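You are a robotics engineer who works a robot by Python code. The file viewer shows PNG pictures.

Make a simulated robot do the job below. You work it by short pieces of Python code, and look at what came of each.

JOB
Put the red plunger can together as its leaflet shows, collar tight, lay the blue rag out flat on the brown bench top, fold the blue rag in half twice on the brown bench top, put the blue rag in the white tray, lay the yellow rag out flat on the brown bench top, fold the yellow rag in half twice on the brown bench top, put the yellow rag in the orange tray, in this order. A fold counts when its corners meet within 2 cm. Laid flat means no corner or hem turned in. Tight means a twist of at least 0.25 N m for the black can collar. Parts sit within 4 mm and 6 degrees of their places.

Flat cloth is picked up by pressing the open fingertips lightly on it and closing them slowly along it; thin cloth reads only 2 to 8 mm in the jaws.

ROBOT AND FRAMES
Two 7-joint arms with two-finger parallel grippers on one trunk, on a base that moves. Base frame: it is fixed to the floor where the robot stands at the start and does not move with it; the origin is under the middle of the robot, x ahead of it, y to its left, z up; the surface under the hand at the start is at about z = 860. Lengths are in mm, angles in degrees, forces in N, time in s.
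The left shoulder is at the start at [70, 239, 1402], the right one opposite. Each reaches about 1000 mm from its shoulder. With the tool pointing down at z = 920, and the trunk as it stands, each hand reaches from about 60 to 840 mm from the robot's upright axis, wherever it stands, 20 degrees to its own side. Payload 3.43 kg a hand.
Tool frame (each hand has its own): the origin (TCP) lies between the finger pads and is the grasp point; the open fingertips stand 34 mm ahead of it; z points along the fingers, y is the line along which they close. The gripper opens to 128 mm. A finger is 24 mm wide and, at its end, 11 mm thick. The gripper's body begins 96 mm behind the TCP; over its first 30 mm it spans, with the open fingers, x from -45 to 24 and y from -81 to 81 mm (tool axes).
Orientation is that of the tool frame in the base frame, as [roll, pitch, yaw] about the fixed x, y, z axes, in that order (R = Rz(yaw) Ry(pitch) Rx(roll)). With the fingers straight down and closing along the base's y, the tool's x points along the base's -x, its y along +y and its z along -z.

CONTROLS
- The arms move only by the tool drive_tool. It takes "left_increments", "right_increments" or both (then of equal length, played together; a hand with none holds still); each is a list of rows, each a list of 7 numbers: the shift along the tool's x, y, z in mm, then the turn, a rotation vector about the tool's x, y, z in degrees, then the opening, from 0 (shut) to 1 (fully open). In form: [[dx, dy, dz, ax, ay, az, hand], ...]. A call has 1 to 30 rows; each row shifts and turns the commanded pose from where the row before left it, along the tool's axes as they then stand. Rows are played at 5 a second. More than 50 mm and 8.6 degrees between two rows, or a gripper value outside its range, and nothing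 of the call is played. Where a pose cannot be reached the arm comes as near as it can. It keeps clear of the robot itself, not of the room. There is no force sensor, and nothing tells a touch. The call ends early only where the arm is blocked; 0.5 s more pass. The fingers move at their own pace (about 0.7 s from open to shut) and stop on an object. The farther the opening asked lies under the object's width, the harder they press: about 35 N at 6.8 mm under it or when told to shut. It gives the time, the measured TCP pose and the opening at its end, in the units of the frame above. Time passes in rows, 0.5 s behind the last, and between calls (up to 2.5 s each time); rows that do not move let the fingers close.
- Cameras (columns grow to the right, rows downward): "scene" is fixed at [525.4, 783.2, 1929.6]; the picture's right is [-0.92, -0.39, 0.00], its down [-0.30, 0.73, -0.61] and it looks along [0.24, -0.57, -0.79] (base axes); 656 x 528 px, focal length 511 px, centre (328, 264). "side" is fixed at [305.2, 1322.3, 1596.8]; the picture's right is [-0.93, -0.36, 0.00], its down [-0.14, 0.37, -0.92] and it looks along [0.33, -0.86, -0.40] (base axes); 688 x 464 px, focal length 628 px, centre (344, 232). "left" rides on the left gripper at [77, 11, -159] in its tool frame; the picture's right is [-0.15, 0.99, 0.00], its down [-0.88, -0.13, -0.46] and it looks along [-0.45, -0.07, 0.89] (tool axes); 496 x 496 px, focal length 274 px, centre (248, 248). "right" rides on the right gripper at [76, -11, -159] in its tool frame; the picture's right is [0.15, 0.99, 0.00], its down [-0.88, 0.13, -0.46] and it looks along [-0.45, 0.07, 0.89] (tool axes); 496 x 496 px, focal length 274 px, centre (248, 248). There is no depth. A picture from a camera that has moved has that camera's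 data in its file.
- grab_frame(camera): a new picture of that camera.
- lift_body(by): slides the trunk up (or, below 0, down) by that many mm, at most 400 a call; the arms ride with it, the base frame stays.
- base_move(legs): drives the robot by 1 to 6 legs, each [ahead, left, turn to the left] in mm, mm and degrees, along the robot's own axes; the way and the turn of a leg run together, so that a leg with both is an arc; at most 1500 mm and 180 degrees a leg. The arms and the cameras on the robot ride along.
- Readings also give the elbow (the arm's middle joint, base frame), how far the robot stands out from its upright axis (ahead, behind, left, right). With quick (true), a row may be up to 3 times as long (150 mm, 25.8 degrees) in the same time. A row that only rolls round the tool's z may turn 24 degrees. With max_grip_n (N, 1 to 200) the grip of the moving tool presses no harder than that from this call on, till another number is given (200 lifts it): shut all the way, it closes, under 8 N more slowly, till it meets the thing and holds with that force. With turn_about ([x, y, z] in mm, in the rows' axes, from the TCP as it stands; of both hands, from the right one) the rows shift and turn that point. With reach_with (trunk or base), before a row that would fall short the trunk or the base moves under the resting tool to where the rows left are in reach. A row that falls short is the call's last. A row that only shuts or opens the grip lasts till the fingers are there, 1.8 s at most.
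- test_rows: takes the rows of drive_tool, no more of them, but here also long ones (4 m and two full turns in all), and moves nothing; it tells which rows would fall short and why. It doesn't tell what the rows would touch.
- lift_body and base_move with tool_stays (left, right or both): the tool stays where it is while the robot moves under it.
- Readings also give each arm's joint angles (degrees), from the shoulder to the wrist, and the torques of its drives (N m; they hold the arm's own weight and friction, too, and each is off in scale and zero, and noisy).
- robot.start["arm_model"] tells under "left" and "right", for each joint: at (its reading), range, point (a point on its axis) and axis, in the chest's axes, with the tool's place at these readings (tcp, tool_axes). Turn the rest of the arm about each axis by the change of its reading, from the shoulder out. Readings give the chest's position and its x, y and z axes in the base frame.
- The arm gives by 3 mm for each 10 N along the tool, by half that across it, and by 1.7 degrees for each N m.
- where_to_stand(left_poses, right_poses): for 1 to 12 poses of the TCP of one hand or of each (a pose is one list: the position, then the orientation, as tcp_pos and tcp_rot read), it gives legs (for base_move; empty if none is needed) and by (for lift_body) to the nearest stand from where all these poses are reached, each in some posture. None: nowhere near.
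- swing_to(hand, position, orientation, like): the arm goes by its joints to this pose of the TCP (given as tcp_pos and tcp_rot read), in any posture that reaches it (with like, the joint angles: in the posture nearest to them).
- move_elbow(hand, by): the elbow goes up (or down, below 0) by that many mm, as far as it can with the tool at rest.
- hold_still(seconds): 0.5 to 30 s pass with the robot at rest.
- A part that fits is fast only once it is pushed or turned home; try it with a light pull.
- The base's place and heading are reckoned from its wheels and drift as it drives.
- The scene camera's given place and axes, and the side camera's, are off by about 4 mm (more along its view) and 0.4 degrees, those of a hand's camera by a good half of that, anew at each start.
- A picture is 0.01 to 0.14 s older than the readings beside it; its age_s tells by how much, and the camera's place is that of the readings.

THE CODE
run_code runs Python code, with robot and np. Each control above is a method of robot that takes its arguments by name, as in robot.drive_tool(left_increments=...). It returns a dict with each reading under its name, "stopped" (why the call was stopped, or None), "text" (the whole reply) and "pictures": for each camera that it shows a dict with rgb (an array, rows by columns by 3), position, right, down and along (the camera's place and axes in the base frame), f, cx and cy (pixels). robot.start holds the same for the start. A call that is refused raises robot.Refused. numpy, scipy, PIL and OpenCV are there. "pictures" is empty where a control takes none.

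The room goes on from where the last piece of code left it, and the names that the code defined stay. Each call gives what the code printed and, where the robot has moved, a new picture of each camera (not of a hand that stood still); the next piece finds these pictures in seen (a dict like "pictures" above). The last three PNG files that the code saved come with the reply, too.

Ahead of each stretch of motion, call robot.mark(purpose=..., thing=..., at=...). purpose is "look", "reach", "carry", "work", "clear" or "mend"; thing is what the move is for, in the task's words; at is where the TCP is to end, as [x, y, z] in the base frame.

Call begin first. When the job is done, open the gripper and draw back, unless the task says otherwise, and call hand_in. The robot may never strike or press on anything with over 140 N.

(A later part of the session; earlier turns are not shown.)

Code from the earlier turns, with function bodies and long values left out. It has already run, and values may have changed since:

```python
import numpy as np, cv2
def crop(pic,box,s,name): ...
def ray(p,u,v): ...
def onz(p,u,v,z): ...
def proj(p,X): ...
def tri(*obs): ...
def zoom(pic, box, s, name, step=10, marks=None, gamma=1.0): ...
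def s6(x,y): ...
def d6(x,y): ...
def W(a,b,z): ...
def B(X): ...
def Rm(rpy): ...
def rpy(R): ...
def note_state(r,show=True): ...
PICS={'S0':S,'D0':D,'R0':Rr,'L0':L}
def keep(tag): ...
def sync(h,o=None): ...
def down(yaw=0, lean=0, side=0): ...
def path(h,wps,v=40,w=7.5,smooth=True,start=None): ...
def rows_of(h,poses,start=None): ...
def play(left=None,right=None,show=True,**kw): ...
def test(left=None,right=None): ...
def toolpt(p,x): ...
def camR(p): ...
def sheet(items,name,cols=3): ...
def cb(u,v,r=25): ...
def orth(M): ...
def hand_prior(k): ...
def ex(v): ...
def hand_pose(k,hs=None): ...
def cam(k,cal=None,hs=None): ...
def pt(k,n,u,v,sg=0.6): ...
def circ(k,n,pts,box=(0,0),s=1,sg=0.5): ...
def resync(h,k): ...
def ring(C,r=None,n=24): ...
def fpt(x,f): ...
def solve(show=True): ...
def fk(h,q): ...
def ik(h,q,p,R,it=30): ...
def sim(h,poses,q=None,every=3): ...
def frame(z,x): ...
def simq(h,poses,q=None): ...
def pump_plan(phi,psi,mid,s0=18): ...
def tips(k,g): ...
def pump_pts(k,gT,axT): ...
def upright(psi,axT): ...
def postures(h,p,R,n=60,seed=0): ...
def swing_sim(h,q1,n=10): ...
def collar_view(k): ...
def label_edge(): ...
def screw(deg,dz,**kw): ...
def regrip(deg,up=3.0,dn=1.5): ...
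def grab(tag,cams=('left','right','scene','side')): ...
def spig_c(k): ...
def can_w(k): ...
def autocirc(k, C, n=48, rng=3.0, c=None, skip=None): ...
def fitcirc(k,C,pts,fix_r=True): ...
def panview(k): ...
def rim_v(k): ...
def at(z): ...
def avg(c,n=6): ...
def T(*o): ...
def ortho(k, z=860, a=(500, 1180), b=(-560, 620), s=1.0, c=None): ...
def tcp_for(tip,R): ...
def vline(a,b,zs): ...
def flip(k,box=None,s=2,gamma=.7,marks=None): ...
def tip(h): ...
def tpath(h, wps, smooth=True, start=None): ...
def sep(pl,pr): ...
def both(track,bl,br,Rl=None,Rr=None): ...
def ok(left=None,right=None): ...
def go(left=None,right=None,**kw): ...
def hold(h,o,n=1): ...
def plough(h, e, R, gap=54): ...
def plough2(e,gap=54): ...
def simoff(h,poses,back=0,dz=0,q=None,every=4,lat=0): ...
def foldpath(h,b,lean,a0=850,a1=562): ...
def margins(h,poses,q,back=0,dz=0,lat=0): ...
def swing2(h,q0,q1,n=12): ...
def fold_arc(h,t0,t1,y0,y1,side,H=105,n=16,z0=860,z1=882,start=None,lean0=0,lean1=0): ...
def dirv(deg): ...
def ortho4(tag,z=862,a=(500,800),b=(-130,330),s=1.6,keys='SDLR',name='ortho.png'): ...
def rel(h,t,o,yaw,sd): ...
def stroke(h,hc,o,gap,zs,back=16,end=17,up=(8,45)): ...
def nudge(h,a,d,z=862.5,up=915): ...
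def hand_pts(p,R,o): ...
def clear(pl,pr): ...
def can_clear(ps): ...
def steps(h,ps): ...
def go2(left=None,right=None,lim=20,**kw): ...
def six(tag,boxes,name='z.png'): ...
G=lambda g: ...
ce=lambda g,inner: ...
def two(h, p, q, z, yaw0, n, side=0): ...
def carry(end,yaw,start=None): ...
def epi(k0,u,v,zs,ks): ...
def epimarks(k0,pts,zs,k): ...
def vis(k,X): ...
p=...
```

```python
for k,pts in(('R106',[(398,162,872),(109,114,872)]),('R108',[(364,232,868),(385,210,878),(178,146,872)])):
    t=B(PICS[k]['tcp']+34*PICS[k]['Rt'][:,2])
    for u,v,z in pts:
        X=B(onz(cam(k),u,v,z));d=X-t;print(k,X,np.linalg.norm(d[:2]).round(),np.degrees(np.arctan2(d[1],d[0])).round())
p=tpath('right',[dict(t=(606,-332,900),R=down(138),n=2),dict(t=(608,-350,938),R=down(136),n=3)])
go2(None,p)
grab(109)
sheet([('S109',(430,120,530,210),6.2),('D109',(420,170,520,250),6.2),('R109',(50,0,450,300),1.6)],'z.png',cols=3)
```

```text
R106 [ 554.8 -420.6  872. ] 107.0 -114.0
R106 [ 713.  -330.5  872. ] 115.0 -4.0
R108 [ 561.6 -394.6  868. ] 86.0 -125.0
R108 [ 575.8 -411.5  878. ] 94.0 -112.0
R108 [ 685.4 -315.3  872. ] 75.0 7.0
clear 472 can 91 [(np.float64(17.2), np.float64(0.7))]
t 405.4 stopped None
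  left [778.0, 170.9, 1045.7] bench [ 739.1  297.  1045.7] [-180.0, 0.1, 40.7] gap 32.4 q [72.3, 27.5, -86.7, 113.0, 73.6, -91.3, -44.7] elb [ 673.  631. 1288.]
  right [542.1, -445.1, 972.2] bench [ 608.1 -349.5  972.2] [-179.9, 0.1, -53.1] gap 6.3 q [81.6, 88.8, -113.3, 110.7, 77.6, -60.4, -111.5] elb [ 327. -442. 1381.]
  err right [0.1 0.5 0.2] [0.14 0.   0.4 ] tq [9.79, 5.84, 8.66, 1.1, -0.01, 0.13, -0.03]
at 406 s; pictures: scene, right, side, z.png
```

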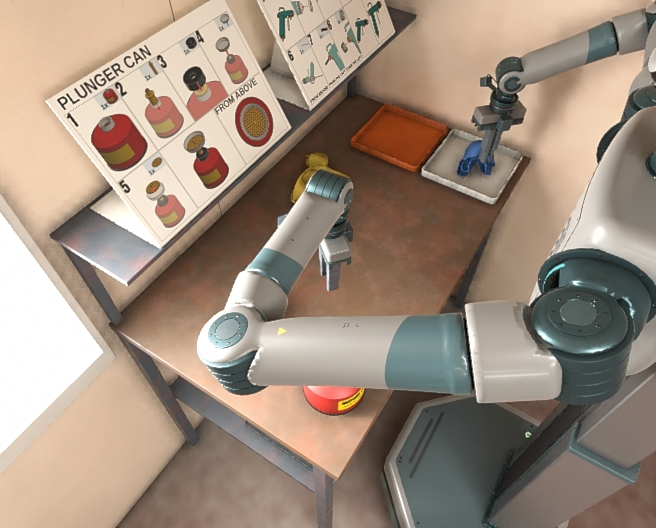

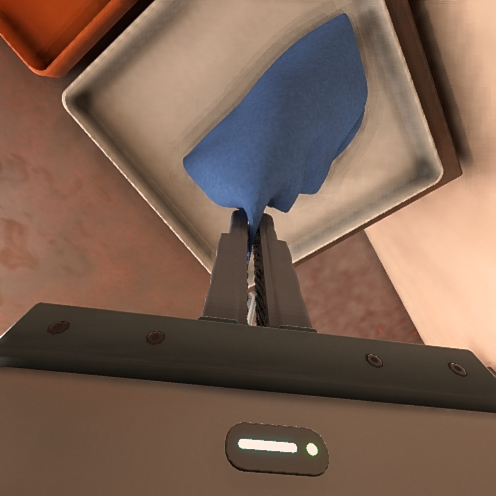

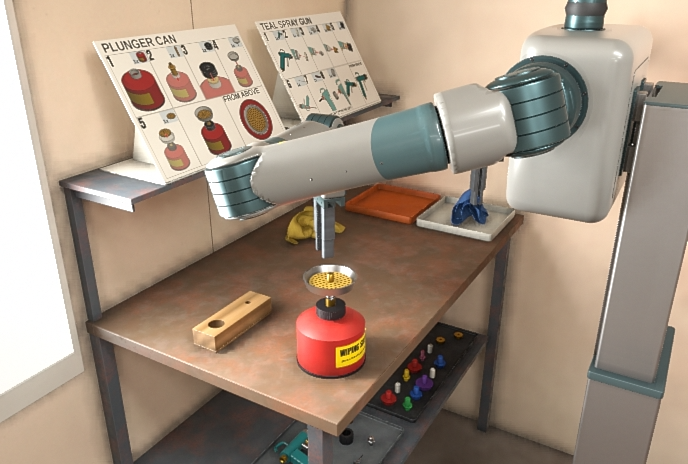

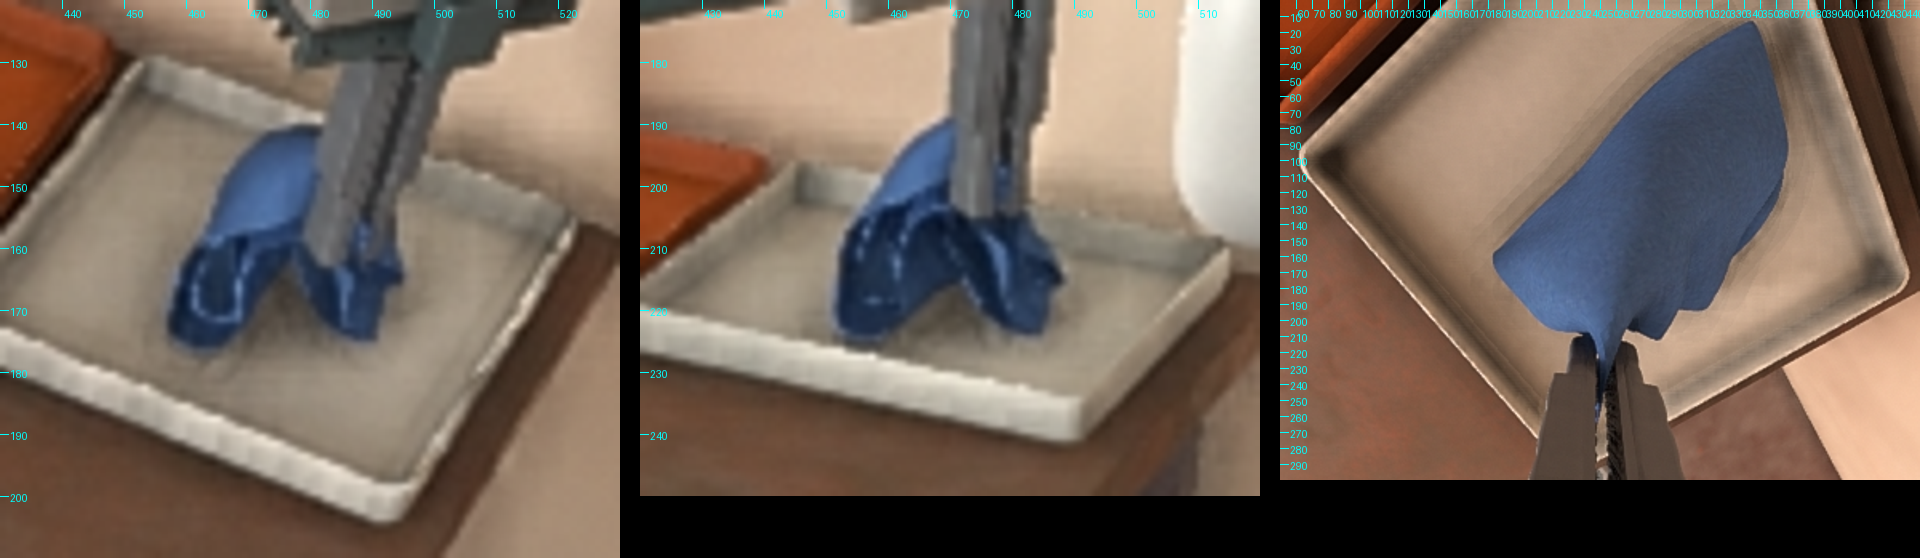

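```python
print('M',T(('S109',461,176),('D109',453.5,225)))
print('A1',T(('S109',489,174.5),('D109',482.5,224),('R109',287,212)))
print('A2',T(('S109',493.5,165),('D109',486.5,215),('R109',316,193)))
print('F',B(onz(cam('R109'),346,12,868)))
sheet([('S109',(450,130,505,185),15),('D109',(442,180,497,235),15)],'z.png',cols=2)
```

```text
M (array([ 663.3, -330.2,  866.1]), [3.5, 3.5])
A1 (array([ 586. , -371. ,  874.4]), [3.5, 5.8, 7.1])
A2 (array([ 588.3, -403.1,  889.3]), [1.9, 2.1, 3.7])
F [ 684.8 -489.6  868. ]
at 406 s; pictures: z.png
```

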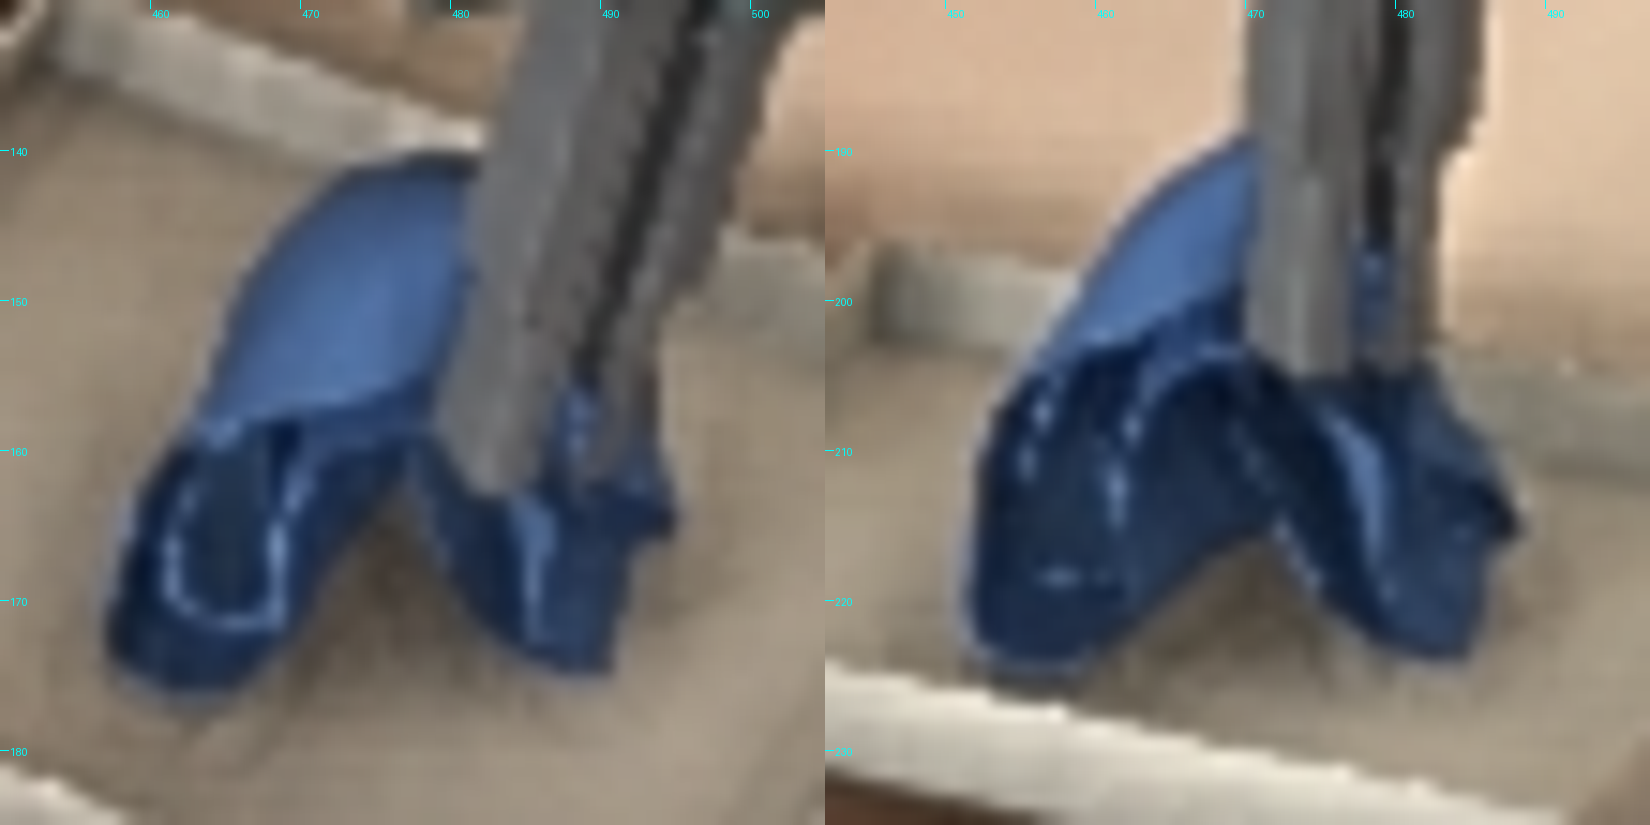

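```python
p=tpath('right',[dict(t=(566,-406,946),R=down(159,0,3),n=4),dict(t=(562,-402,930),R=down(158,0,8),n=2),dict(t=(580,-368,921),R=down(149,0,17),n=2),dict(t=(606,-338,910),R=down(139,0,25),n=2)])
p2=tpath('right',[dict(t=(604,-328,888),R=down(136,0,18),n=2),dict(t=(597,-319,868),R=down(134),n=3)],start=p[-1])
q=sim('right',p+p2,every=1);print(simq('right',p+p2)[1:],steps('right',p+p2))
```

```text
0 tcp [ 603. -357.  973.] q [  82.   90. -113.  110.   78.  -60. -115.] elb [ 324. -445. 1381.] wr [ 602. -358. 1209.] e 0.1
1 tcp [ 592. -372.  975.] q [  82.   92. -113.  109.   79.  -59. -125.] elb [ 308. -446. 1384.] wr [ 590. -376. 1211.] e 0.0
2 tcp [ 581. -386.  977.] q [  82.   94. -113.  108.   81.  -59. -134.] elb [ 293. -446. 1386.] wr [ 578. -393. 1213.] e 0.0
3 tcp [ 571. -400.  979.] q [  82.   96. -113.  107.   83.  -58. -144.] elb [ 279. -446. 1388.] wr [ 566. -410. 1215.] e 0.0
4 tcp [ 564. -407.  976.] q [  81.   97. -114.  106.   86.  -57. -150.] elb [ 271. -446. 1389.] wr [ 558. -424. 1211.] e 0.0
5 tcp [ 562. -407.  968.] q [  81.   97. -115.  104.   89.  -54. -153.] elb [ 270. -446. 1389.] wr [ 551. -432. 1202.] e 0.0
6 tcp [ 564. -399.  961.] q [  81.   97. -116.  103.   93.  -50. -154.] elb [ 270. -446. 1388.] wr [ 546. -437. 1193.] e 0.0
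7 tcp [ 571. -384.  956.] q [  81.   96. -118.  103.   98.  -46. -153.] elb [ 272. -446. 1387.] wr [ 542. -436. 1184.] e 0.0
8 tcp [ 580. -370.  950.] q [  80.   96. -120.  103.  102.  -40. -152.] elb [ 275. -446. 1386.] wr [ 538. -434. 1174.] e 0.0
9 tcp [ 591. -356.  944.] q [  80.   95. -122.  103.  106.  -34. -150.] elb [ 280. -446. 1384.] wr [ 533. -428. 1161.] e 0.0
10 tcp [ 597. -349.  941.] q [  80.   95. -123.  103.  108.  -31. -149.] elb [ 283. -446. 1383.] wr [ 531. -424. 1155.] e 0.0
11 tcp [ 597. -346.  936.] q [  79.   94. -122.  104.  103.  -31. -144.] elb [ 288. -446. 1382.] wr [ 535. -415. 1152.] e 0.0
12 tcp [ 597. -339.  926.] q [  78.   92. -122.  106.   93.  -31. -132.] elb [ 301. -446. 1380.] wr [ 542. -397. 1148.] e 0.1
13 tcp [ 597. -333.  918.] q [  77.   90. -122.  107.   84.  -35. -120.] elb [ 317. -445. 1376.] wr [ 554. -377. 1146.] e 0.2
14 tcp [ 597. -327.  912.] q [  78.   87. -121.  109.   76.  -41. -110.] elb [ 337. -444. 1372.] wr [ 571. -354. 1145.] e 0.0
15 tcp [ 597. -322.  905.] q [  78.   84. -122.  109.   71.  -47. -102.] elb [ 361. -440. 1367.] wr [ 588. -331. 1141.] e 0.0
16 tcp [ 597. -319.  902.] q [  78.   82. -122.  109.   70.  -50.  -99.] elb [ 375. -438. 1364.] wr [ 597. -319. 1138.] e 0.0
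(np.float64(0.1659605157641552), array([88., 50., 24., 34., 56., 55., 18.])) (np.float64(18.7), np.float64(6.4))
at 406 s; pictures: none, as the robot has not moved
```

```python
go2(None,p)
grab(110)
sheet([('S110',(430,120,530,210),6.2),('D110',(420,170,520,250),6.2),('R110',(50,0,450,300),1.6)],'z.png',cols=3)
```

```text
clear 500 can 91 [(np.float64(18.7), np.float64(6.4))]
t 408.5 stopped None
  left [777.9, 170.9, 1045.8] bench [ 739.   296.9 1045.8] [-180.0, 0.1, 40.7] gap 32.4 q [72.6, 27.6, -86.5, 113.1, 74.0, -91.6, -44.7] elb [ 676.  633. 1281.]
  right [531.1, -441.8, 940.4] bench [ 596.7 -348.1  940.4] [-155.2, 0.2, -50.4] gap 6.1 q [77.9, 95.1, -120.2, 103.9, 107.7, -31.8, -149.1] elb [ 278. -444. 1383.]
  err right [ 0.2  0.8 -0.4] [-0.02  0.28  0.1 ] tq [5.35, 6.85, 7.4, 0.88, 0.15, 0.5, 0.03]
at 409 s; pictures: scene, right, side, z.png
```

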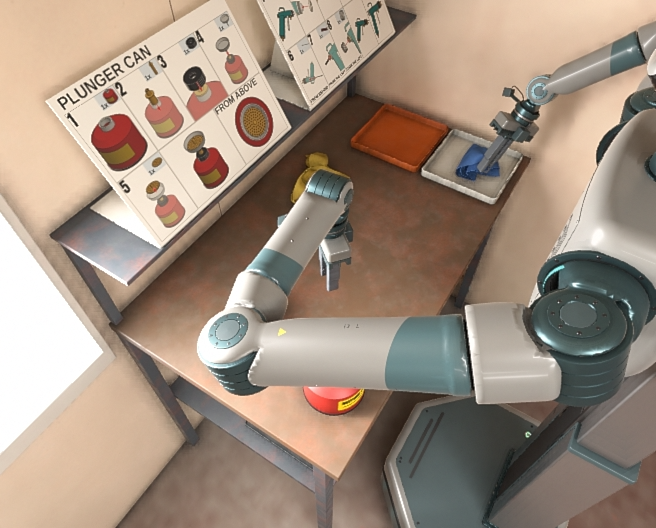

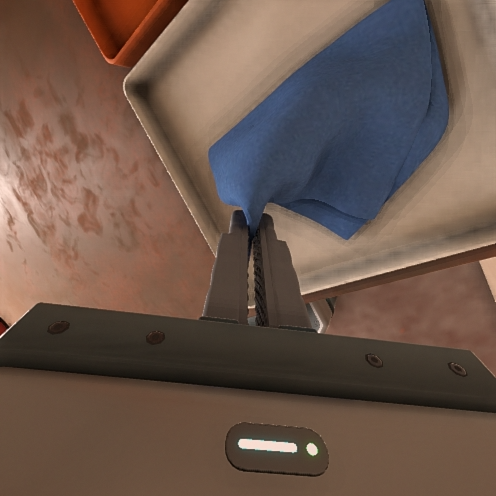

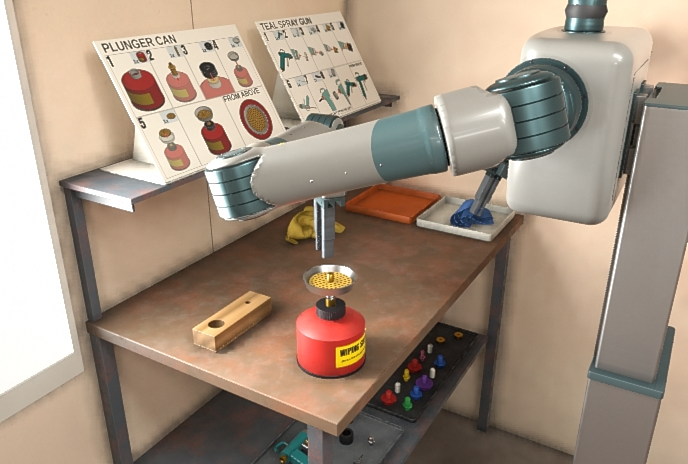

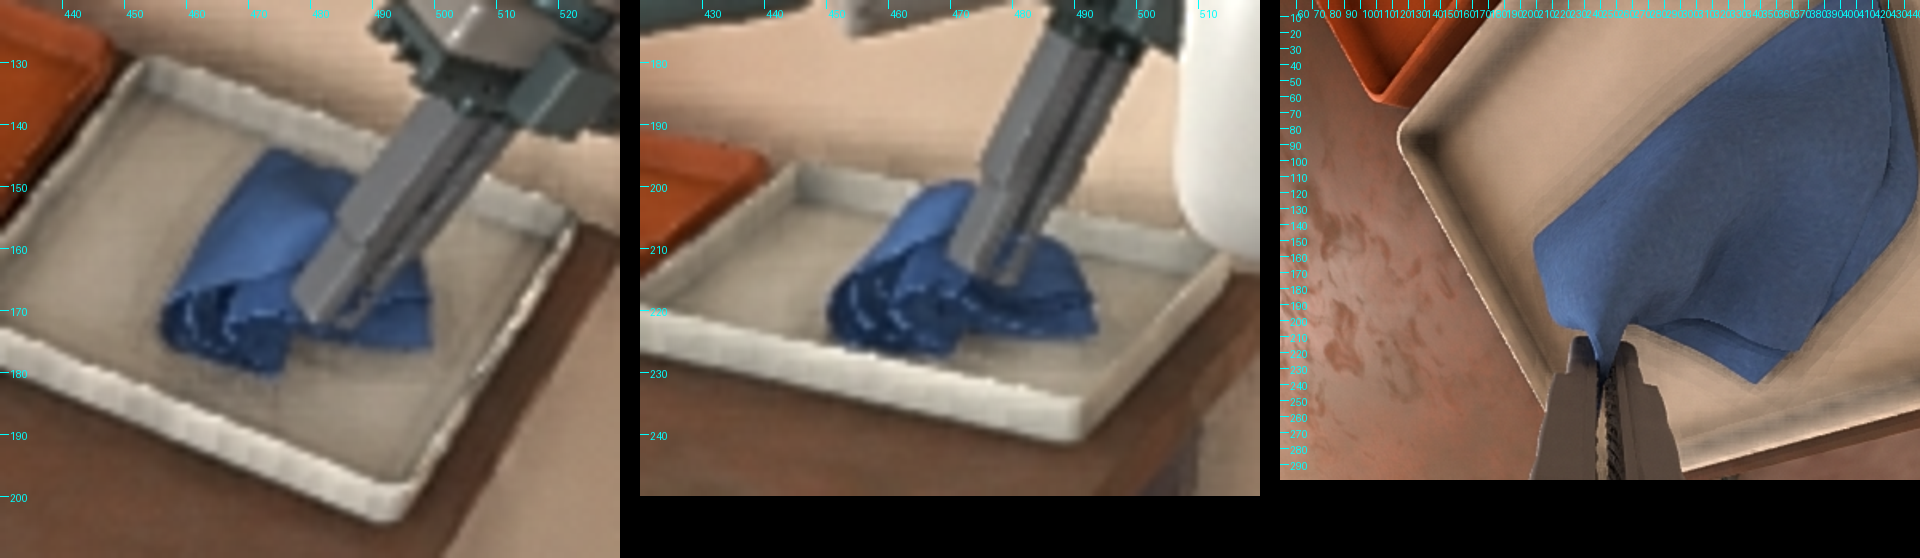

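```python
p=tpath('right',[dict(t=(590,-326,898),R=down(135,0,17),n=2),dict(t=(579,-318,882),R=down(130,0,6),n=2),dict(t=(577,-316,867),R=down(127),n=2)])
go2(None,p)
grab(111)
sheet([('S111',(430,120,530,210),6.2),('D111',(420,170,520,250),6.2),('R111',(50,0,450,300),1.6)],'z.png',cols=3)
ortho4(111,z=872,a=(520,790),b=(-520,-260),s=3,keys='SR')
```

```text
clear 474 can 91 [(np.float64(11.6), np.float64(6.0))]
t 410.3 stopped None
  left [778.1, 170.9, 1045.5] bench [ 739.2  297.  1045.5] [-180.0, 0.1, 40.7] gap 32.4 q [72.3, 27.5, -86.7, 113.0, 73.6, -91.4, -44.7] elb [ 675.  634. 1282.]
  right [517.2, -406.9, 901.5] bench [ 577.3 -316.   901.5] [-179.7, 0.1, -62.1] gap 4.9 q [73.5, 84.7, -118.5, 112.4, 67.2, -49.5, -91.1] elb [ 351. -440. 1367.]
  err right [0.3 0.  0.5] [ 0.26 -0.18  0.4 ] tq [8.54, 8.91, 5.41, 2.37, -0.08, 0.05, 0.11]
at 410 s; pictures: scene, right, side, z.png, ortho.png
```

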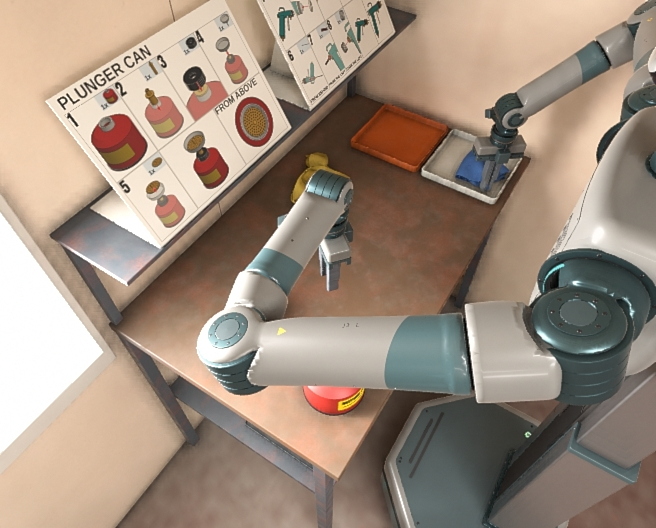

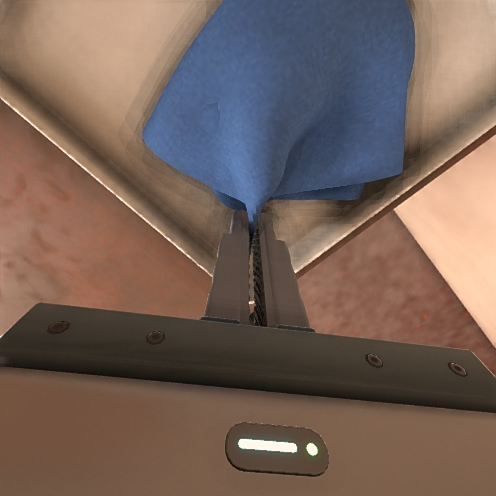

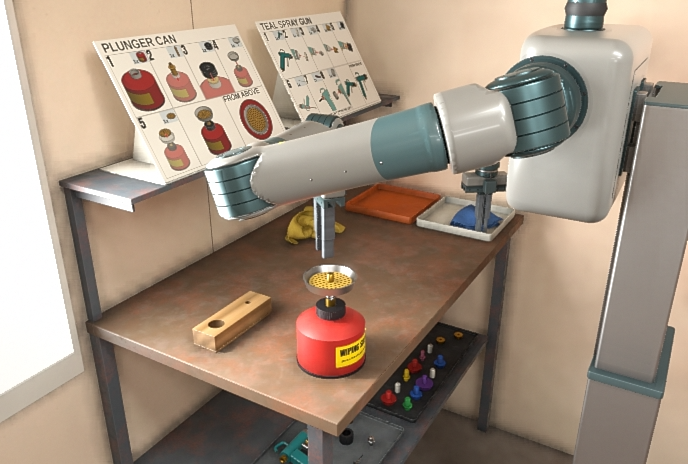

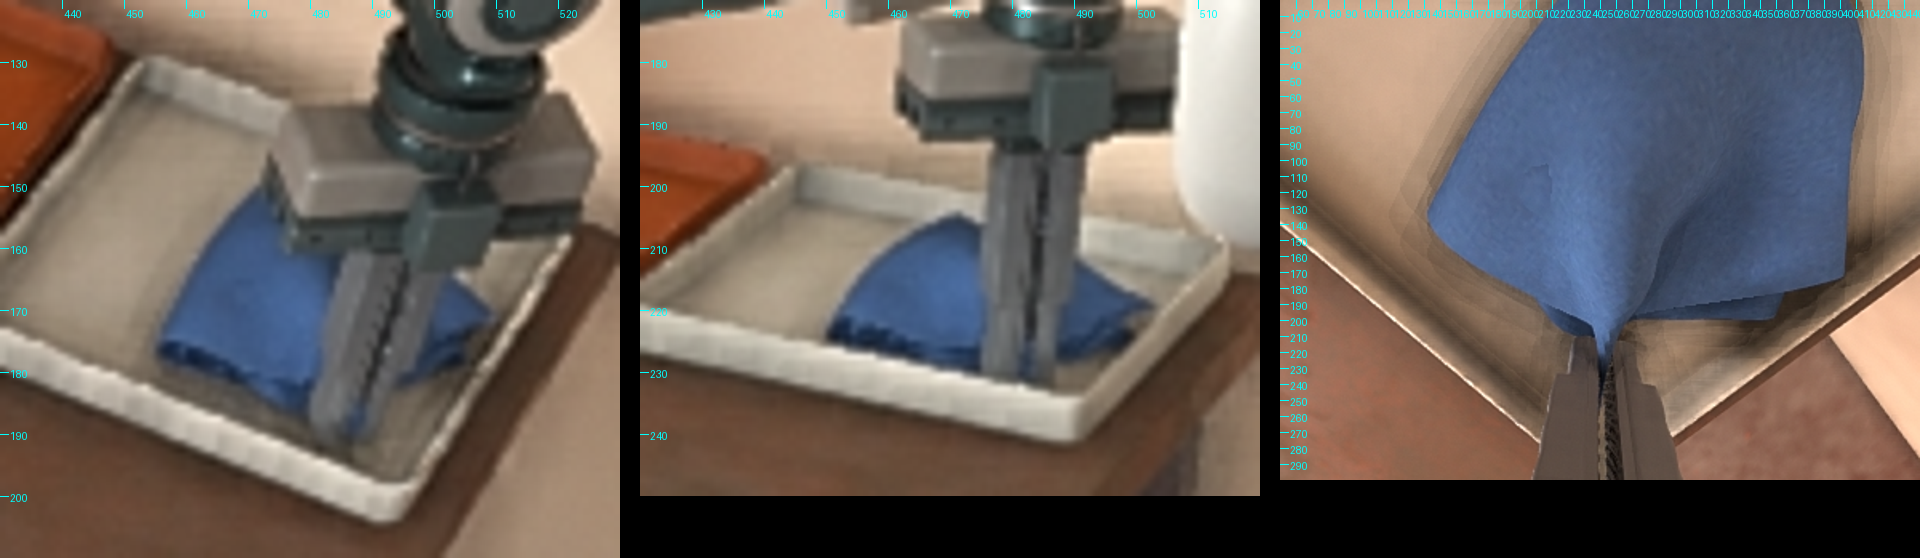

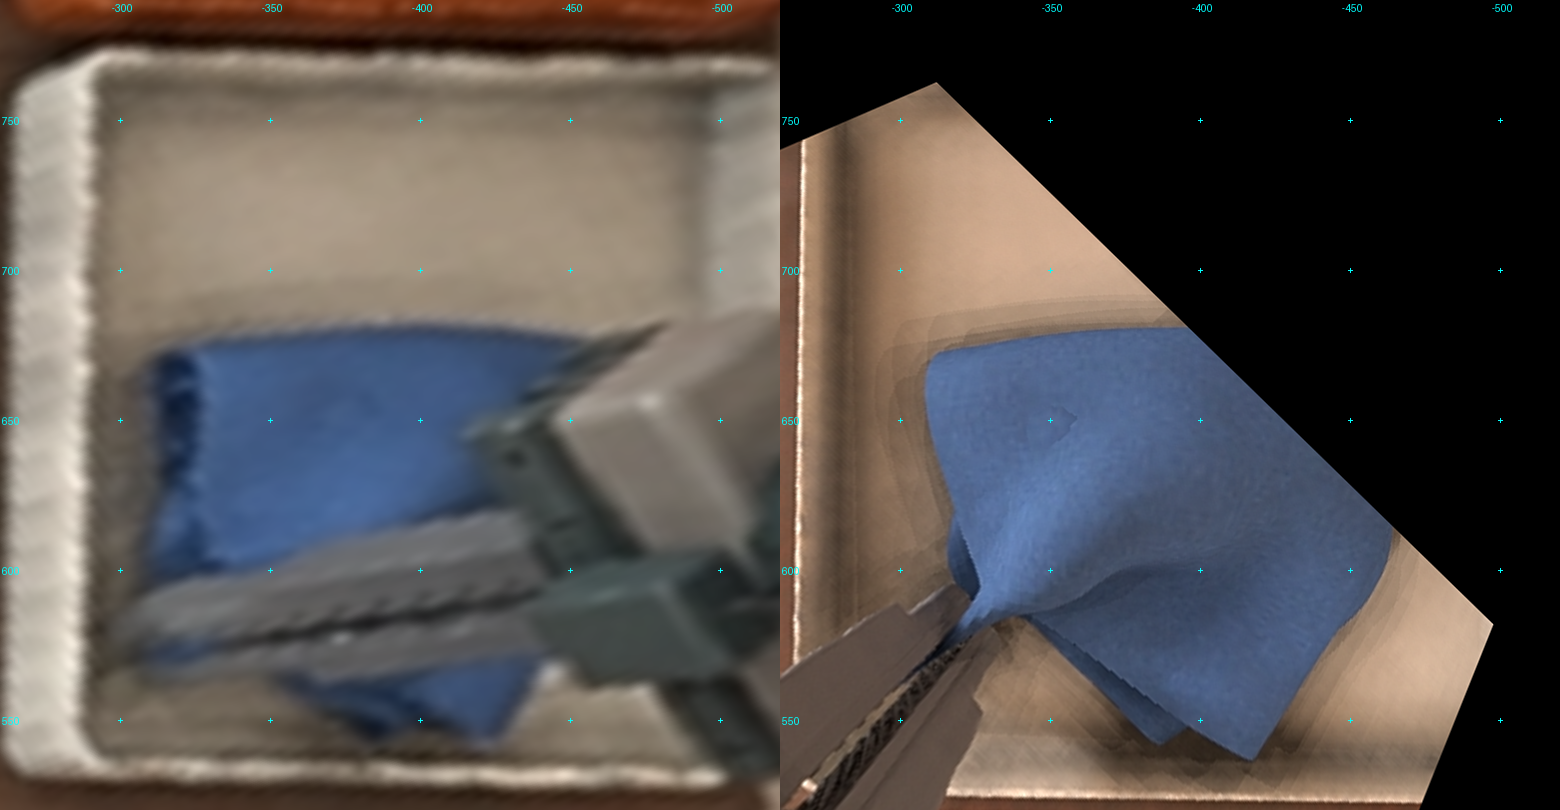

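```python
p=tpath('right',[dict(t=(579,-316,865.5),o=.12,n=1),dict(t=(581,-315.5,867),o=.26,n=2),dict(t=(580,-313,900),n=2),dict(t=(600,-325,945),R=down(135),n=2)])
go2(None,p)
grab(112)
sheet([('S112',(430,120,530,210),6.2),('D112',(420,170,520,250),6.2),('R112',(100,0,430,300),2)],'z.png',cols=3)
ortho4(112,z=872,a=(520,790),b=(-520,-260),s=3,keys='SR')
```

```text
clear 466 can 91 [(np.float64(25.3), np.float64(4.0))]
t 412.6 stopped None
  left [778.0, 170.9, 1045.7] bench [ 739.1  297.  1045.7] [-180.0, 0.1, 40.7] gap 32.4 q [72.4, 27.5, -86.7, 113.0, 73.6, -91.4, -44.7] elb [ 675.  634. 1282.]
  right [538.8, -419.8, 981.7] bench [ 600.7 -325.1  981.7] [-179.9, 0.2, -54.5] gap 32.8 q [79.5, 89.2, -110.6, 115.5, 75.3, -62.1, -105.3] elb [ 324. -441. 1384.]
  err right [ 0.7 -0.1  2.7] [ 0.21  0.07 -0.  ] tq [9.74, 5.62, 8.32, 1.36, -0.07, 0.12, -0.08]
at 413 s; pictures: scene, right, side, z.png, ortho.png
```

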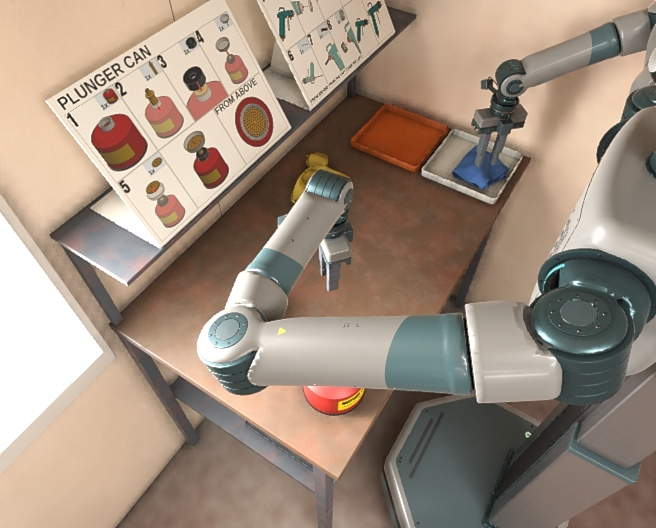

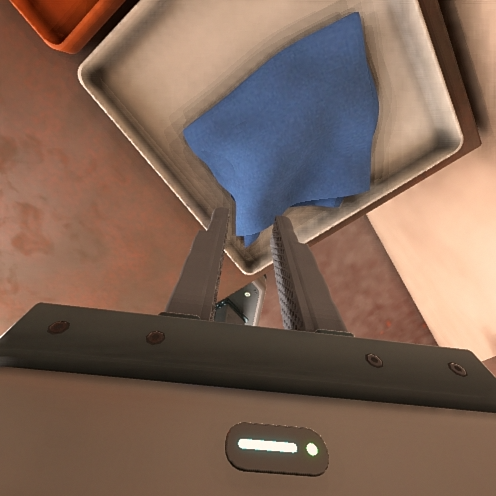

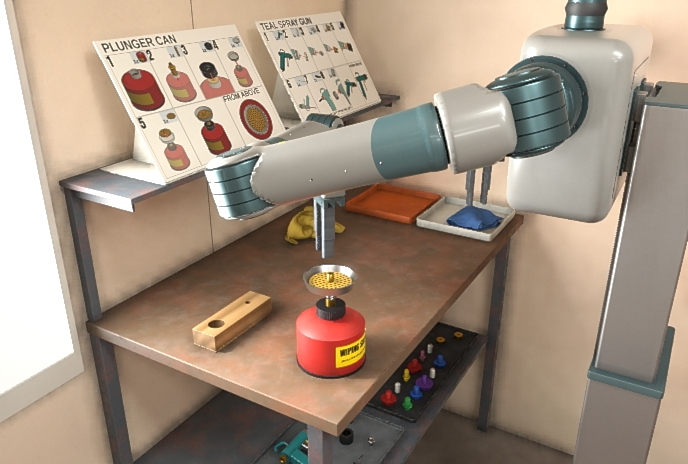

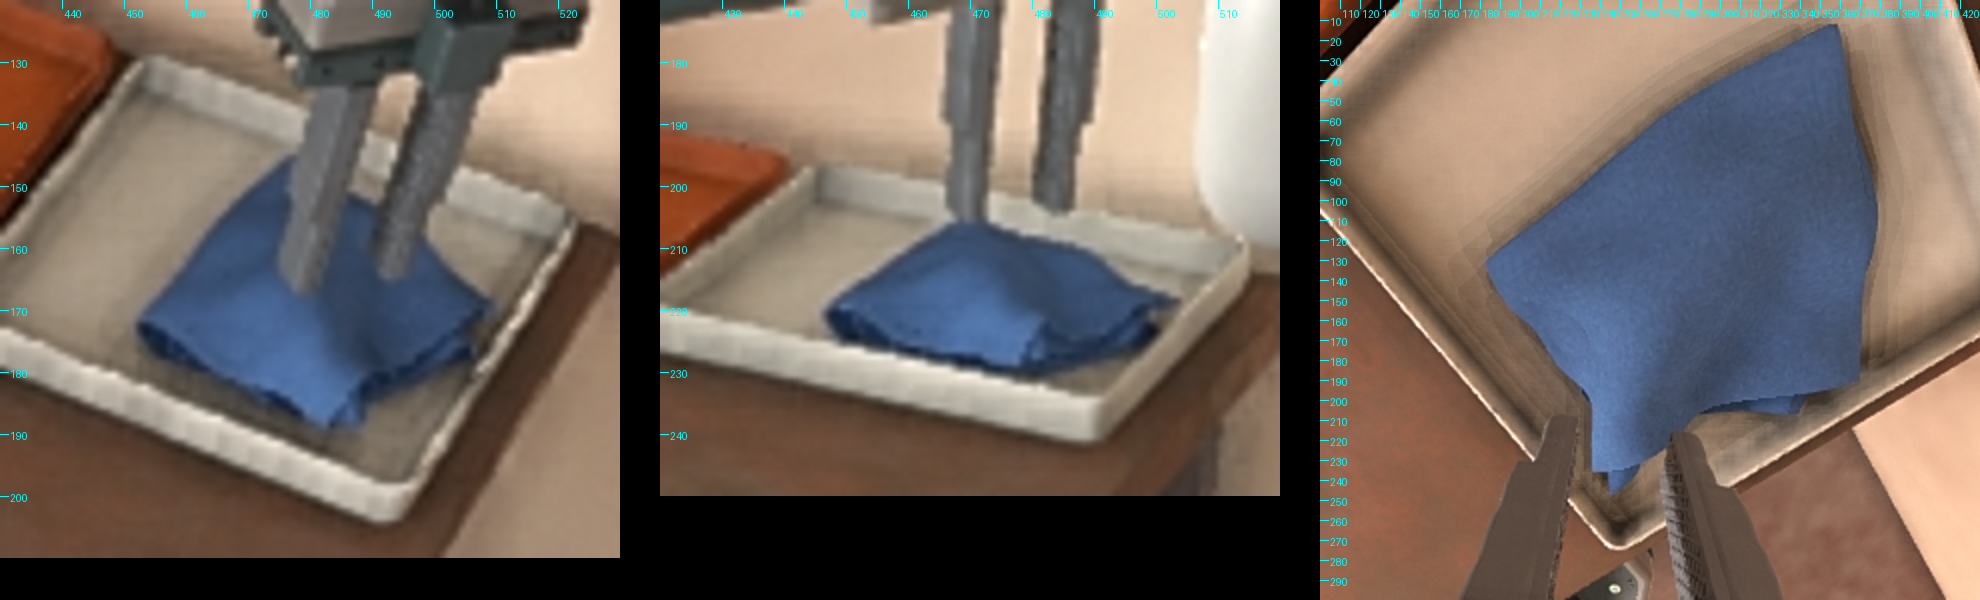

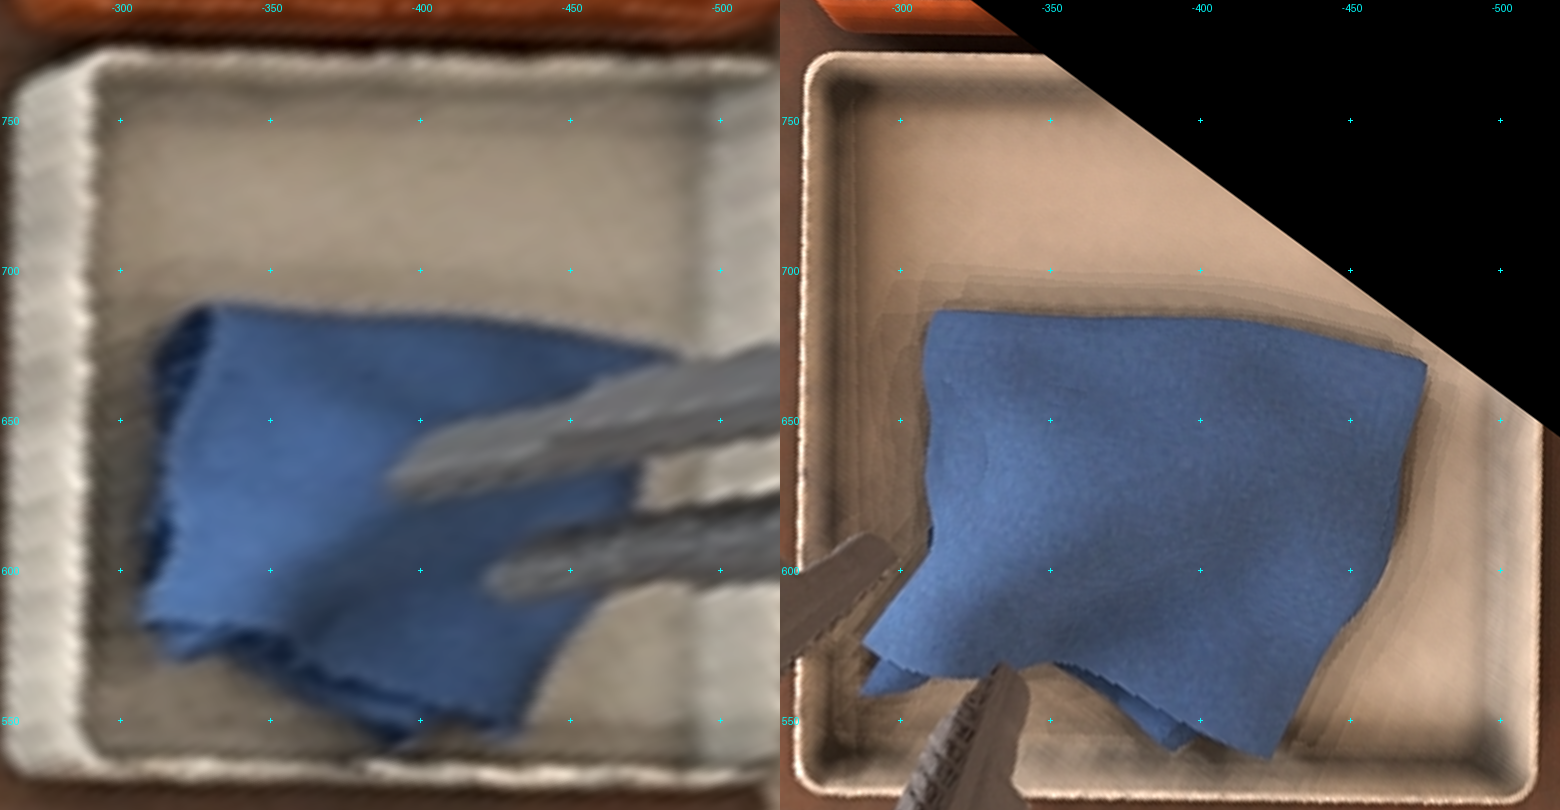

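```python
a=zoom(PICS['D112'],(440,198,510,238),26,None,gamma=.55);a.save('z.png')
a=zoom(PICS['S112'],(445,155,515,195),26,None,gamma=.55);a.save('z2.png')
a=zoom(PICS['R112'],(190,150,380,260),10,None,gamma=.7);a.save('z3.png')
print(T(('S112',483,189.5),('D112',478,229),('R112',236,236)),T(('S112',488.5,188),('D112',482,227),('R112',245,248)))
```

```text
(array([ 579.3, -291.3,  884.9]), [0.5, 0.6, 1.1]) (array([ 567.1, -293.4,  894.1]), [2.0, 1.5, 0.7])
at 413 s; pictures: z.png, z2.png, z3.png
```

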